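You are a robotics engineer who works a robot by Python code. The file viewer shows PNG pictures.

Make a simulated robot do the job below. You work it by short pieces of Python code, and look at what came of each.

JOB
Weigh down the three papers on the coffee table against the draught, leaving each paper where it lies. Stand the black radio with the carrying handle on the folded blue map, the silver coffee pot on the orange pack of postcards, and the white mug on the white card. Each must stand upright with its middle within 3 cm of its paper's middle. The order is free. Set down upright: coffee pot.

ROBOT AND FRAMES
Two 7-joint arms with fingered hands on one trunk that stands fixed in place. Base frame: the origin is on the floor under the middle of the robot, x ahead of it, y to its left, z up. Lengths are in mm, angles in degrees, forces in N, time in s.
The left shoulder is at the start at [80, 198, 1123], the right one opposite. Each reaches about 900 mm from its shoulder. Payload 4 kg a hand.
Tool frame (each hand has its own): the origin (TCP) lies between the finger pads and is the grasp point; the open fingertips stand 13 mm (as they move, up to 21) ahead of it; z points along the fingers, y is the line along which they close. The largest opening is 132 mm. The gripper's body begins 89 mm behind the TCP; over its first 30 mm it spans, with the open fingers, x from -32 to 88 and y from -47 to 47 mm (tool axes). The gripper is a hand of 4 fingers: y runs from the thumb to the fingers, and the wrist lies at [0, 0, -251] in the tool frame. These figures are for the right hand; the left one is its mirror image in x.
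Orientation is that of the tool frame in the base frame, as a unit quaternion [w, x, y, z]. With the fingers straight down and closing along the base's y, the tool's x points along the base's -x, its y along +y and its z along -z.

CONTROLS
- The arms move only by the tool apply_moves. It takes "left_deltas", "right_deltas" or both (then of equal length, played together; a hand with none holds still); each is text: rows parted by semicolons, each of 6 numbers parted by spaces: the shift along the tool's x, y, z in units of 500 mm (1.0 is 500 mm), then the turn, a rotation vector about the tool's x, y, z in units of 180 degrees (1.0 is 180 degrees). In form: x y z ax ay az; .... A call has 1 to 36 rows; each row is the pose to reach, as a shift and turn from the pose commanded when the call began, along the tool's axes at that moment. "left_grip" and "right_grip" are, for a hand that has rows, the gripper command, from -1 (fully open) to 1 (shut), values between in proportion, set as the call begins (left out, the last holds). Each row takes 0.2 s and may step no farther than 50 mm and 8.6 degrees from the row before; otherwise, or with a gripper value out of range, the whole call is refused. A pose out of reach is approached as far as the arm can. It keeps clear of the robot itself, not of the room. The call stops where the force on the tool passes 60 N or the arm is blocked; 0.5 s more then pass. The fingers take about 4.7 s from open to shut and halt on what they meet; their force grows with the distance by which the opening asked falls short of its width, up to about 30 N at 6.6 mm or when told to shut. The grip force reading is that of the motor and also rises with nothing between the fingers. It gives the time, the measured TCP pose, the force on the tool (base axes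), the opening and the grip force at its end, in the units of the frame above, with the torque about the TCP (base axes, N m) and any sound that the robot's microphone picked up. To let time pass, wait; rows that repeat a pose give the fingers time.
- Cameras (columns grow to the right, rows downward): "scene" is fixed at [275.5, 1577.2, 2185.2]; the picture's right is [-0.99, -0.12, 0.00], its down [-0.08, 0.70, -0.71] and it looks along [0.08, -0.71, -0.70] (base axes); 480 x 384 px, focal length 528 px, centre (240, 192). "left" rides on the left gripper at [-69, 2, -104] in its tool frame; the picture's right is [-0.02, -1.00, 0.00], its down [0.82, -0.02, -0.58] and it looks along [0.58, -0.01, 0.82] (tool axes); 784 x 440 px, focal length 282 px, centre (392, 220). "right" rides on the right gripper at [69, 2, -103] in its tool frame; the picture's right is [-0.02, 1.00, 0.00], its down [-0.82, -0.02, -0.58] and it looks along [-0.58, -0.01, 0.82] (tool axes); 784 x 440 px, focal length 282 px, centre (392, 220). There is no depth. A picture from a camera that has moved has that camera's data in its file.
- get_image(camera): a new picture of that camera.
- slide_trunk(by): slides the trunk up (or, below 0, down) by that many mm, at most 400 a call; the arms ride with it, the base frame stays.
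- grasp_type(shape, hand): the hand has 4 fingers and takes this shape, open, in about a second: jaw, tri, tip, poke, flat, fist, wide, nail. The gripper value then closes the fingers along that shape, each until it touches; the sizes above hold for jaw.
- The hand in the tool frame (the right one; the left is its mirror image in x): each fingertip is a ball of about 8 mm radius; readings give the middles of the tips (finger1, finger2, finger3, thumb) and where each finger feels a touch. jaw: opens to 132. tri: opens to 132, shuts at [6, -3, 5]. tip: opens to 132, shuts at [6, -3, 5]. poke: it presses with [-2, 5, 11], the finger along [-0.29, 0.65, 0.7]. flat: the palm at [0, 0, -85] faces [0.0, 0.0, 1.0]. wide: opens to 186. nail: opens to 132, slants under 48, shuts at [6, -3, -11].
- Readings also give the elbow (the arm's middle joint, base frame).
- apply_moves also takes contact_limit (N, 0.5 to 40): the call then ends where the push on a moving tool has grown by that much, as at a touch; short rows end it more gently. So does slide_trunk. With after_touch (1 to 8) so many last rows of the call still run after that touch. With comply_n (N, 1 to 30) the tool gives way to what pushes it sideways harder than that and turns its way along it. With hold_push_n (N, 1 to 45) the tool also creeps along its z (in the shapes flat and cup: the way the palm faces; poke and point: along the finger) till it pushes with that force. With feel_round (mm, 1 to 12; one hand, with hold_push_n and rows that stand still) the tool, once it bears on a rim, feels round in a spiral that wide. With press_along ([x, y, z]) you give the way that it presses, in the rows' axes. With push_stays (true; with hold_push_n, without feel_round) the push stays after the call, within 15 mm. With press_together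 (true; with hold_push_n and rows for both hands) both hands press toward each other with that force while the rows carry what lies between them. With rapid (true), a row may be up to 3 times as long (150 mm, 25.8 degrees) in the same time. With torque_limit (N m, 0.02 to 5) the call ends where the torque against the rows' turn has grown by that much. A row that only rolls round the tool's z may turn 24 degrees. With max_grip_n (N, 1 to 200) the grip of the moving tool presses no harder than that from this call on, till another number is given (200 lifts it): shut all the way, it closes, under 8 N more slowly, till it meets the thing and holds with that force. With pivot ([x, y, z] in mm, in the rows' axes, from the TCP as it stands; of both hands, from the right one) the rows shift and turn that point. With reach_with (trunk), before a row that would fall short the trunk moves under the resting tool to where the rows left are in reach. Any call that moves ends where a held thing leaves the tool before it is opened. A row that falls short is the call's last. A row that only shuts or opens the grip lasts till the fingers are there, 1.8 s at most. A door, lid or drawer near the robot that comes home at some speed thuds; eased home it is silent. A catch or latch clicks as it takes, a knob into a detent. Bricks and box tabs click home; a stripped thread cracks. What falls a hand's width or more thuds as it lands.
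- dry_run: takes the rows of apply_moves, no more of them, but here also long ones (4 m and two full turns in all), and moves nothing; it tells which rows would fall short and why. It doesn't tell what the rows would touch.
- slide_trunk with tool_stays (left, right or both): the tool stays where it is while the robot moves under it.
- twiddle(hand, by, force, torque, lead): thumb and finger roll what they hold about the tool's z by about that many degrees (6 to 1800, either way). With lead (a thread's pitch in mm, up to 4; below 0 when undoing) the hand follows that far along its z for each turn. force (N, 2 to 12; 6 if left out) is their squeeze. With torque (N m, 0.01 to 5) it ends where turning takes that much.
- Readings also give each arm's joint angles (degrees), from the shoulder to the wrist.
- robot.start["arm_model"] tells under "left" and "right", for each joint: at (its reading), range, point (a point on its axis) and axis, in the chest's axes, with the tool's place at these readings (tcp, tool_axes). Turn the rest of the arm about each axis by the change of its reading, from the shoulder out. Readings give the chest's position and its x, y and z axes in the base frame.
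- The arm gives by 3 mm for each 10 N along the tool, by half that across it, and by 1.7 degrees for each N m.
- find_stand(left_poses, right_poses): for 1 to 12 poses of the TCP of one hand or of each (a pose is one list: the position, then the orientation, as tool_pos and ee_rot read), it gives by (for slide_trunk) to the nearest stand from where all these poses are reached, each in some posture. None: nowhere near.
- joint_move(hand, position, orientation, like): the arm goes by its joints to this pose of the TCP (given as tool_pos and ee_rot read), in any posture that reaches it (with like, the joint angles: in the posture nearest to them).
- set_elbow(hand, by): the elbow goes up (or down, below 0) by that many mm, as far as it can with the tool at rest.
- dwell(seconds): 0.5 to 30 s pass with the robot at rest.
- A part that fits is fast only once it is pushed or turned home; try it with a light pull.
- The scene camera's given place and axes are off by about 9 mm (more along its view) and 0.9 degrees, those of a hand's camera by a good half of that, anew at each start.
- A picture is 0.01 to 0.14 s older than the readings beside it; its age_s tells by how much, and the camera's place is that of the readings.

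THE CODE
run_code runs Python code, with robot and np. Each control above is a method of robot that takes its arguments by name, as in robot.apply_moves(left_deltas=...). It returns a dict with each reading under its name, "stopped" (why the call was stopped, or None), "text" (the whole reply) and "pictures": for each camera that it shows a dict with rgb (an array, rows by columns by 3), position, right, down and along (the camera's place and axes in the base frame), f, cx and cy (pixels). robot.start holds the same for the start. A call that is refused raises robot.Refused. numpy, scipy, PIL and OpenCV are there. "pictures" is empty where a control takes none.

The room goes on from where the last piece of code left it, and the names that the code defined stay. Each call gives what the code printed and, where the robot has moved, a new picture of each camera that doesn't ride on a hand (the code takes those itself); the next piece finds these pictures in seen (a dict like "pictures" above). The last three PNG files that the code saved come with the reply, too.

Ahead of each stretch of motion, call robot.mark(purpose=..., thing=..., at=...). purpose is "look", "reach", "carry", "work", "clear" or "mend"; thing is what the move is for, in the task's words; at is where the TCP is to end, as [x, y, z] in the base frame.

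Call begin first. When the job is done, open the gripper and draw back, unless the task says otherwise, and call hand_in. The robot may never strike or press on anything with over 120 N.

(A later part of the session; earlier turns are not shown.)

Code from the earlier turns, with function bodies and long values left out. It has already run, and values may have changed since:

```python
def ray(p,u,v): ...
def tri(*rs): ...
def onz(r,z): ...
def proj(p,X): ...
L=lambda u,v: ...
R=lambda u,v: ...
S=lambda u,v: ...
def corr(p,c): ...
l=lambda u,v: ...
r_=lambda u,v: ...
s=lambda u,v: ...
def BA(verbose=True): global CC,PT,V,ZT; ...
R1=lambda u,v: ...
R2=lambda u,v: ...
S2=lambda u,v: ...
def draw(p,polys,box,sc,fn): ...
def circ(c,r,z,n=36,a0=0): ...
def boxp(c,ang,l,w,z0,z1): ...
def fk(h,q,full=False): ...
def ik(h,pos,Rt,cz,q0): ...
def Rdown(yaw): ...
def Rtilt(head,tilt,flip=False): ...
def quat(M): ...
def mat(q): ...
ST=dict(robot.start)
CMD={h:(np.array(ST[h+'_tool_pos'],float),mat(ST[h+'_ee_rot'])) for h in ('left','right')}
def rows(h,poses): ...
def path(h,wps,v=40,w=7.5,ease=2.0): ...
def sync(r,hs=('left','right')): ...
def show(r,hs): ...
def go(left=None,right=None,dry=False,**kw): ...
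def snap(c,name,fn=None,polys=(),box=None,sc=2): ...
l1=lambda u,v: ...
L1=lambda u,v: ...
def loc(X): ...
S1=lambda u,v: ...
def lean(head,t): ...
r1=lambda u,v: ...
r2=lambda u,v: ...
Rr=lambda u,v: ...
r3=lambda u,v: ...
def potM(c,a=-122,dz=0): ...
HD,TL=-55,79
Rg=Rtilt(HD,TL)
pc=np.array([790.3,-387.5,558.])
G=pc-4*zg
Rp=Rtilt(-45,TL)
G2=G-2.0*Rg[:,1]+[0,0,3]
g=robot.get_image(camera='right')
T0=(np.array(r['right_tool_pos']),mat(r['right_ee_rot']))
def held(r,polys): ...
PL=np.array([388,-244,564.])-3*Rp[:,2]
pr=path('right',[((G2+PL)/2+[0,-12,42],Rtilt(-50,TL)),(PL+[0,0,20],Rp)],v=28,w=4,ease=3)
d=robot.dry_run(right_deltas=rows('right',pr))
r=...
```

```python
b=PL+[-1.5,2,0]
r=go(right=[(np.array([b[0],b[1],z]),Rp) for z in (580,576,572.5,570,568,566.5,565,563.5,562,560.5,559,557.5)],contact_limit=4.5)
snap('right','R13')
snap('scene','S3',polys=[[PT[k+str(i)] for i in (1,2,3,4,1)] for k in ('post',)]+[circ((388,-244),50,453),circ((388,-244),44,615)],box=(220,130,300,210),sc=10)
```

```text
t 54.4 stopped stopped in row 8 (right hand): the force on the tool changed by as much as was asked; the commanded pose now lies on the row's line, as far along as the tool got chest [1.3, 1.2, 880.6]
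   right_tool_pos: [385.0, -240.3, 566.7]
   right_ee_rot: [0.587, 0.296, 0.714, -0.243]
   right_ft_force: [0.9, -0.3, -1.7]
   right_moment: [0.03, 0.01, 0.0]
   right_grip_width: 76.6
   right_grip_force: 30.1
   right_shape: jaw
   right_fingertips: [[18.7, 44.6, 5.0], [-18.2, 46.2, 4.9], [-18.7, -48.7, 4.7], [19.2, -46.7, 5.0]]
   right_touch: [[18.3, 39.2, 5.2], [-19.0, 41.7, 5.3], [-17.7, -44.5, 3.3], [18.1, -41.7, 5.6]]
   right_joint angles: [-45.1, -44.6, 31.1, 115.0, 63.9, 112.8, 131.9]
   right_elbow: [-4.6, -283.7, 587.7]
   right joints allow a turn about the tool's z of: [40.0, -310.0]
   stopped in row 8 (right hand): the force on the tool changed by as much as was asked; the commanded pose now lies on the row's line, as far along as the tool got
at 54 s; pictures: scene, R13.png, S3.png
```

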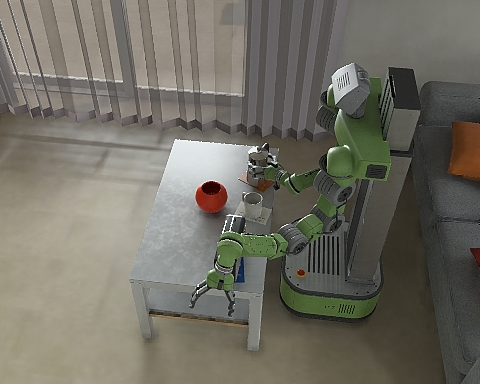

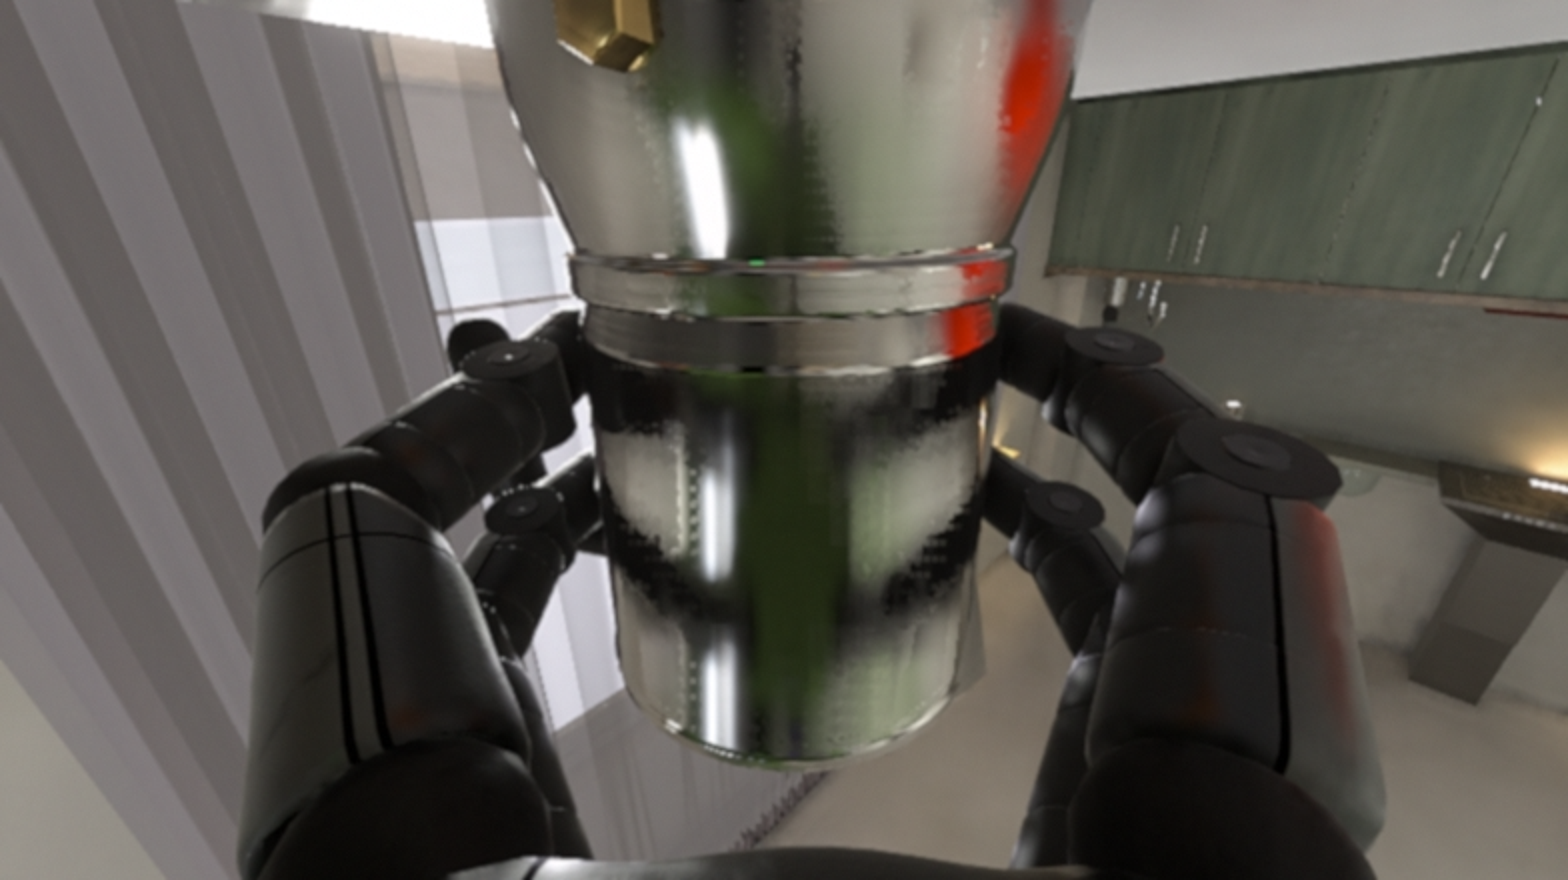

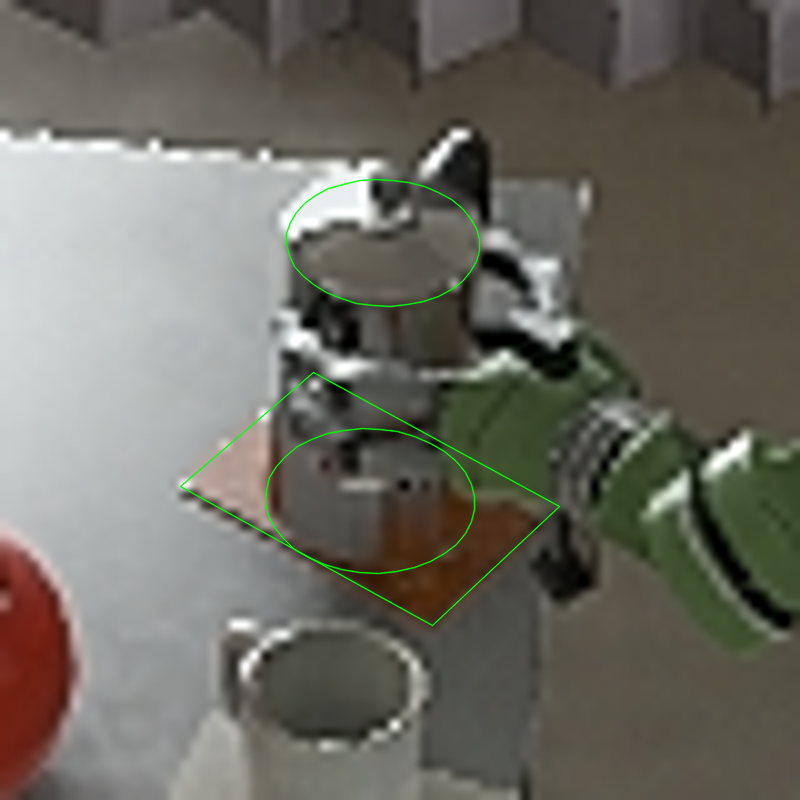

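```python
E=PL-80*Rp[:,2]+[0,0,25]
robot.mark(purpose='clear',thing='silver coffee pot',at=[float(v) for v in E.round()])
r=go(right=[CMD['right']],right_grip=-0.85)
pr=path('right',[(CMD['right'][0]-40*Rp[:,2],Rp),(E,Rp)],v=20)
d=robot.dry_run(right_deltas=rows('right',pr));print(len(pr),d['text'])
if 'every row' in d['text'] and r['right_grip_width']>112:
    r=go(right=pr,right_grip=-1)
snap('right','R14',polys=[circ((388,-244),43,z) for z in (535,615)])
```

```text
t 56.0 stopped None chest [1.1, 1.4, 880.6]
   right_tool_pos: [384.8, -240.1, 567.2]
   right_ee_rot: [0.588, 0.296, 0.712, -0.243]
   right_ft_force: [-0.2, 0.4, -0.5]
   right_mean force: [0.14, -0.12, -0.76]
   right_moment: [0.0, 0.0, 0.02]
   right_grip_width: 122.3
   right_grip_force: 0.1
   right_shape: jaw
   right_fingertips: [[17.8, 70.7, 5.9], [-18.2, 69.5, 5.2], [-17.5, -68.8, 6.2], [19.1, -68.9, 4.7]]
   right_joint angles: [-45.2, -44.5, 31.1, 115.0, 63.8, 112.9, 131.9]
   right_elbow: [-4.6, -283.7, 587.7]
   right joints allow a turn about the tool's z of: [40.0, -310.0]
7 every row is in reach
right fingertips at the last pose, as now bent (base frame): [[382.0, -139.0, 585.0], [385.0, -144.0, 621.0], [289.0, -242.0, 620.0], [283.0, -237.0, 584.0]]
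t 57.7 stopped None chest [1.1, 1.4, 880.6]
   right_tool_pos: [330.4, -186.6, 603.0]
   right_ee_rot: [0.587, 0.295, 0.714, -0.242]
   right_ft_force: [-0.1, -0.1, 0.5]
   right_moment: [0.0, -0.02, -0.02]
   right_grip_width: 131.6
   right_grip_force: 0.0
   right_shape: jaw
   right_fingertips: [[17.9, 74.3, 5.1], [-18.1, 74.0, 5.1], [-17.9, -73.7, 6.0], [18.7, -74.0, 4.7]]
   right_joint angles: [-67.8, -47.5, 42.3, 112.2, 30.1, 153.1, 101.9]
   right_elbow: [38.6, -290.9, 597.8]
   right joints allow a turn about the tool's z of: [70.0, -280.0]
at 58 s; pictures: scene, R14.png
```

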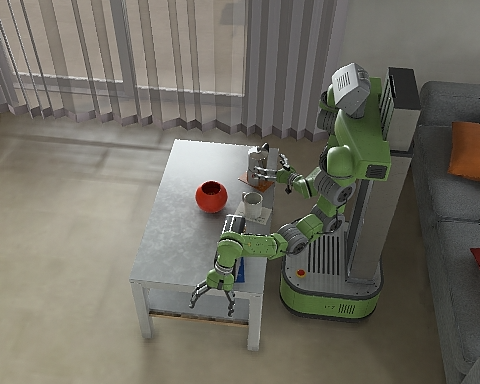

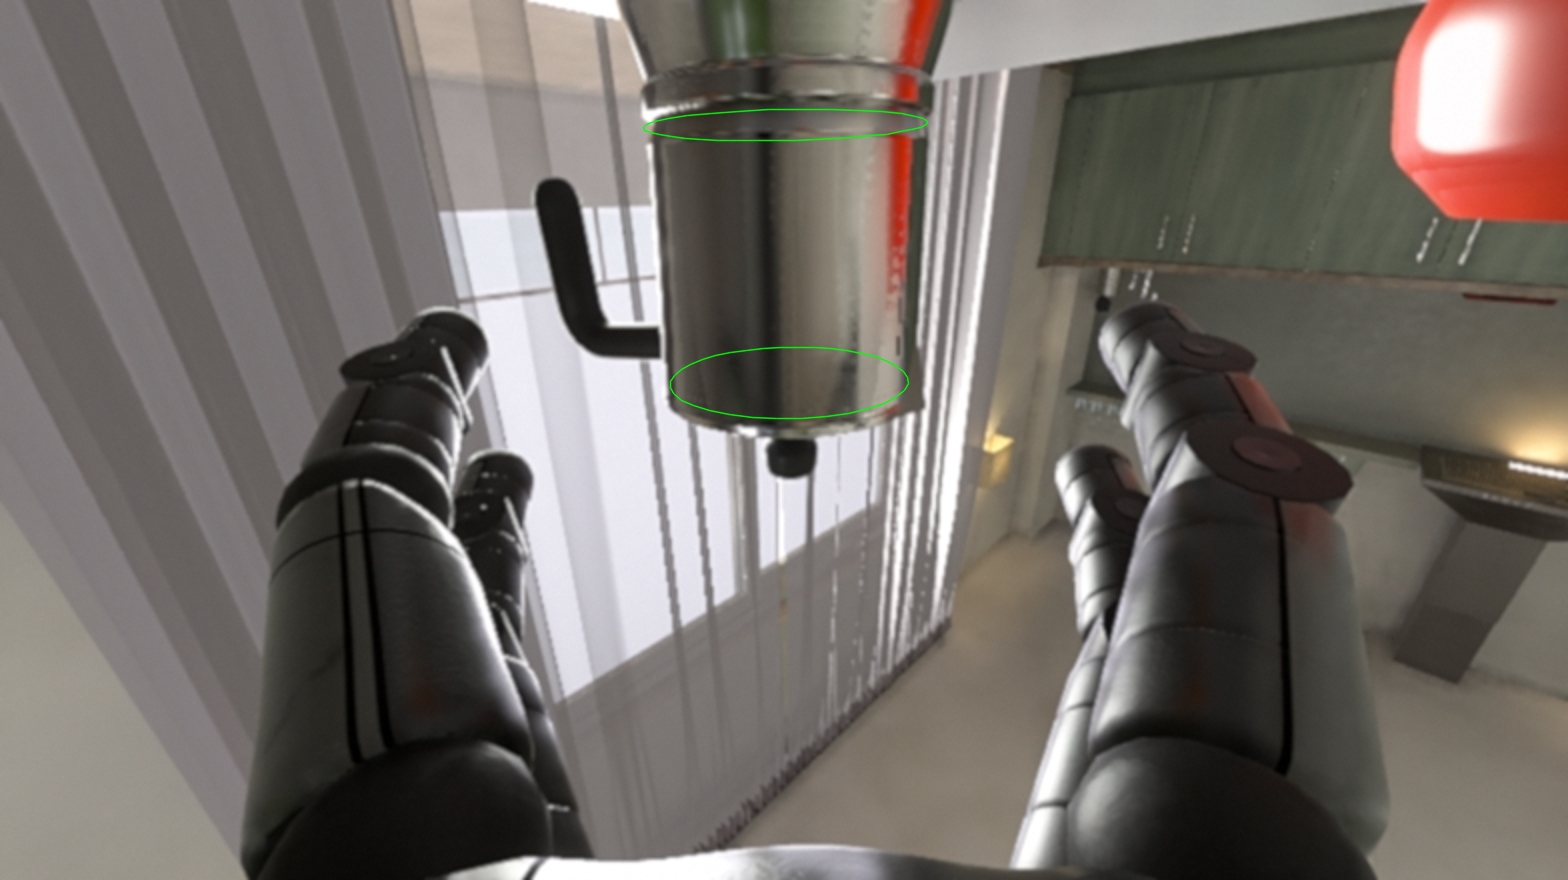

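```python
robot.mark(purpose='clear',thing='silver coffee pot',at=[330,-187,845])
r=robot.slide_trunk(by=242);ST.update(r);sync(r);show(r,['right','left'])
M=[[PT[k+str(i)] for i in (1,2,3,4,1)] for k in ('card','post','map')]+[circ((388,-244),50,453),circ((388,-244),44,615),circ((384,-29),39,541)]+boxp((449,256),86,250,81,453,605)
snap('scene','S4',polys=M,box=(170,130,310,300),sc=7)
draw(V['S4'],[],(170,130,310,300),7,'S4b.png')
```

```text
t 61.0 stopped None chest [0.4, 1.0, 1121.6]
   left_tool_pos: [468.6, 582.3, 855.1]
   left_ee_rot: [-0.043, 0.66, 0.72, 0.211]
   left_ft_force: [-0.3, -0.7, -0.9]
   left_moment: [0.0, 0.01, 0.0]
   left_grip_width: 120.0
   left_grip_force: 0.1
   left_shape: jaw
   left_fingertips: [[-18.6, 66.8, 5.9], [18.0, 68.0, 6.3], [17.8, -66.3, 6.1], [-17.8, -67.6, 4.9]]
   left_joint angles: [41.2, 2.2, 68.6, 55.5, 38.1, -128.1, 6.4]
   left_elbow: [213.8, 316.3, 932.7]
   right_tool_pos: [329.6, -187.0, 845.3]
   right_ee_rot: [0.588, 0.296, 0.712, -0.243]
   right_ft_force: [0.0, -0.4, -0.1]
   right_moment: [-0.02, 0.01, -0.02]
   right_grip_width: 131.6
   right_grip_force: 0.1
   right_shape: jaw
   right_fingertips: [[17.9, 74.3, 5.1], [-18.1, 74.0, 5.1], [-17.9, -73.7, 6.0], [18.7, -74.0, 4.7]]
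   right_joint angles: [-67.7, -47.9, 43.0, 111.9, 30.2, 153.0, 101.9]
   right_elbow: [41.7, -293.9, 837.3]
at 61 s; pictures: scene, S4.png, S4b.png
```

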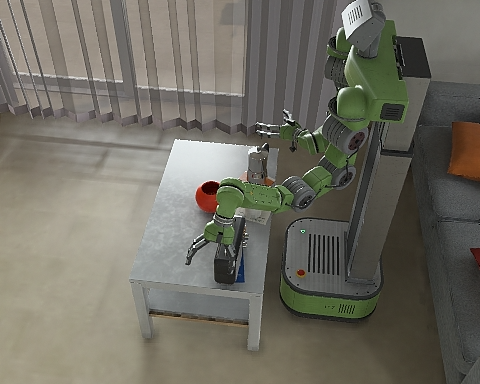

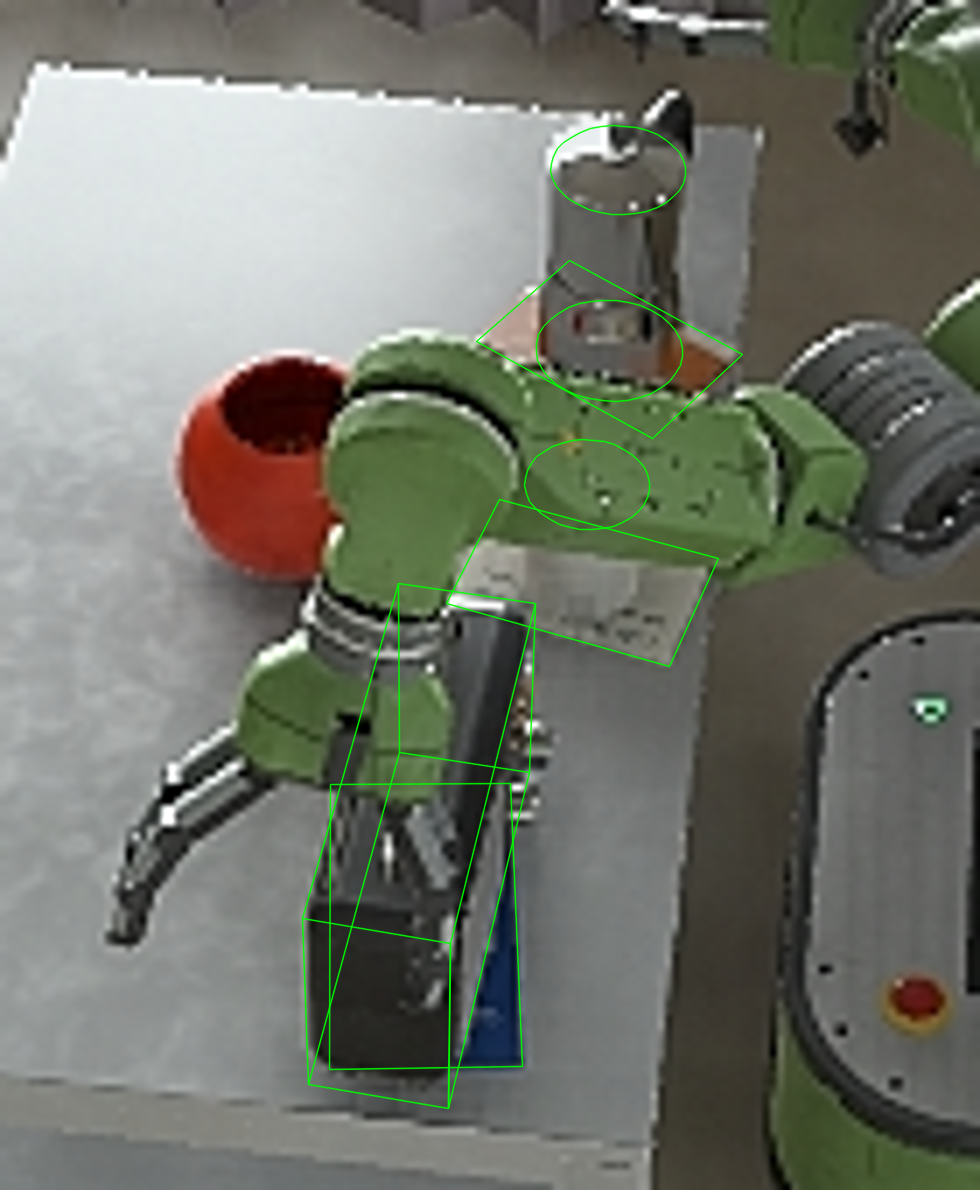

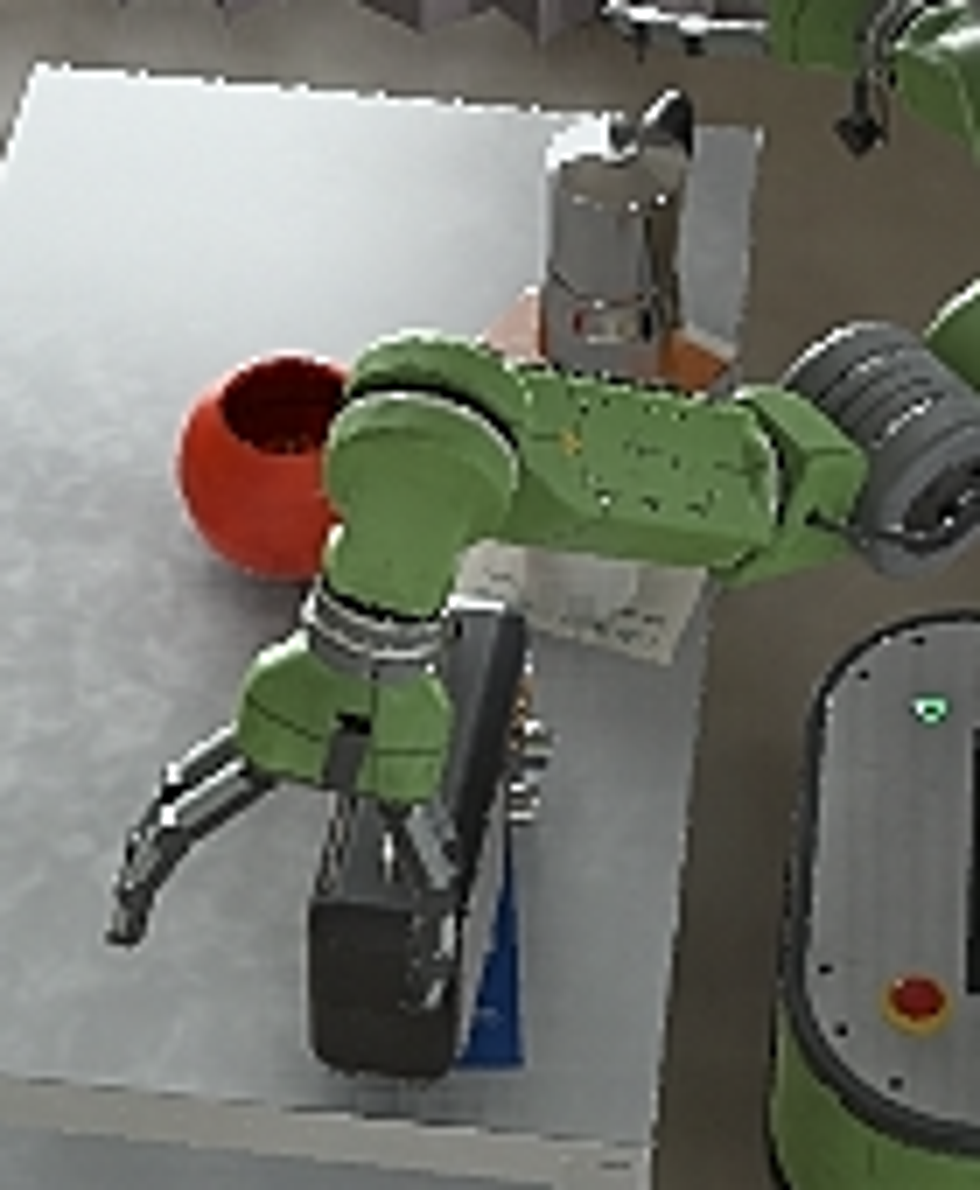

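Request:
hand_in()

```text
Handed in.
```

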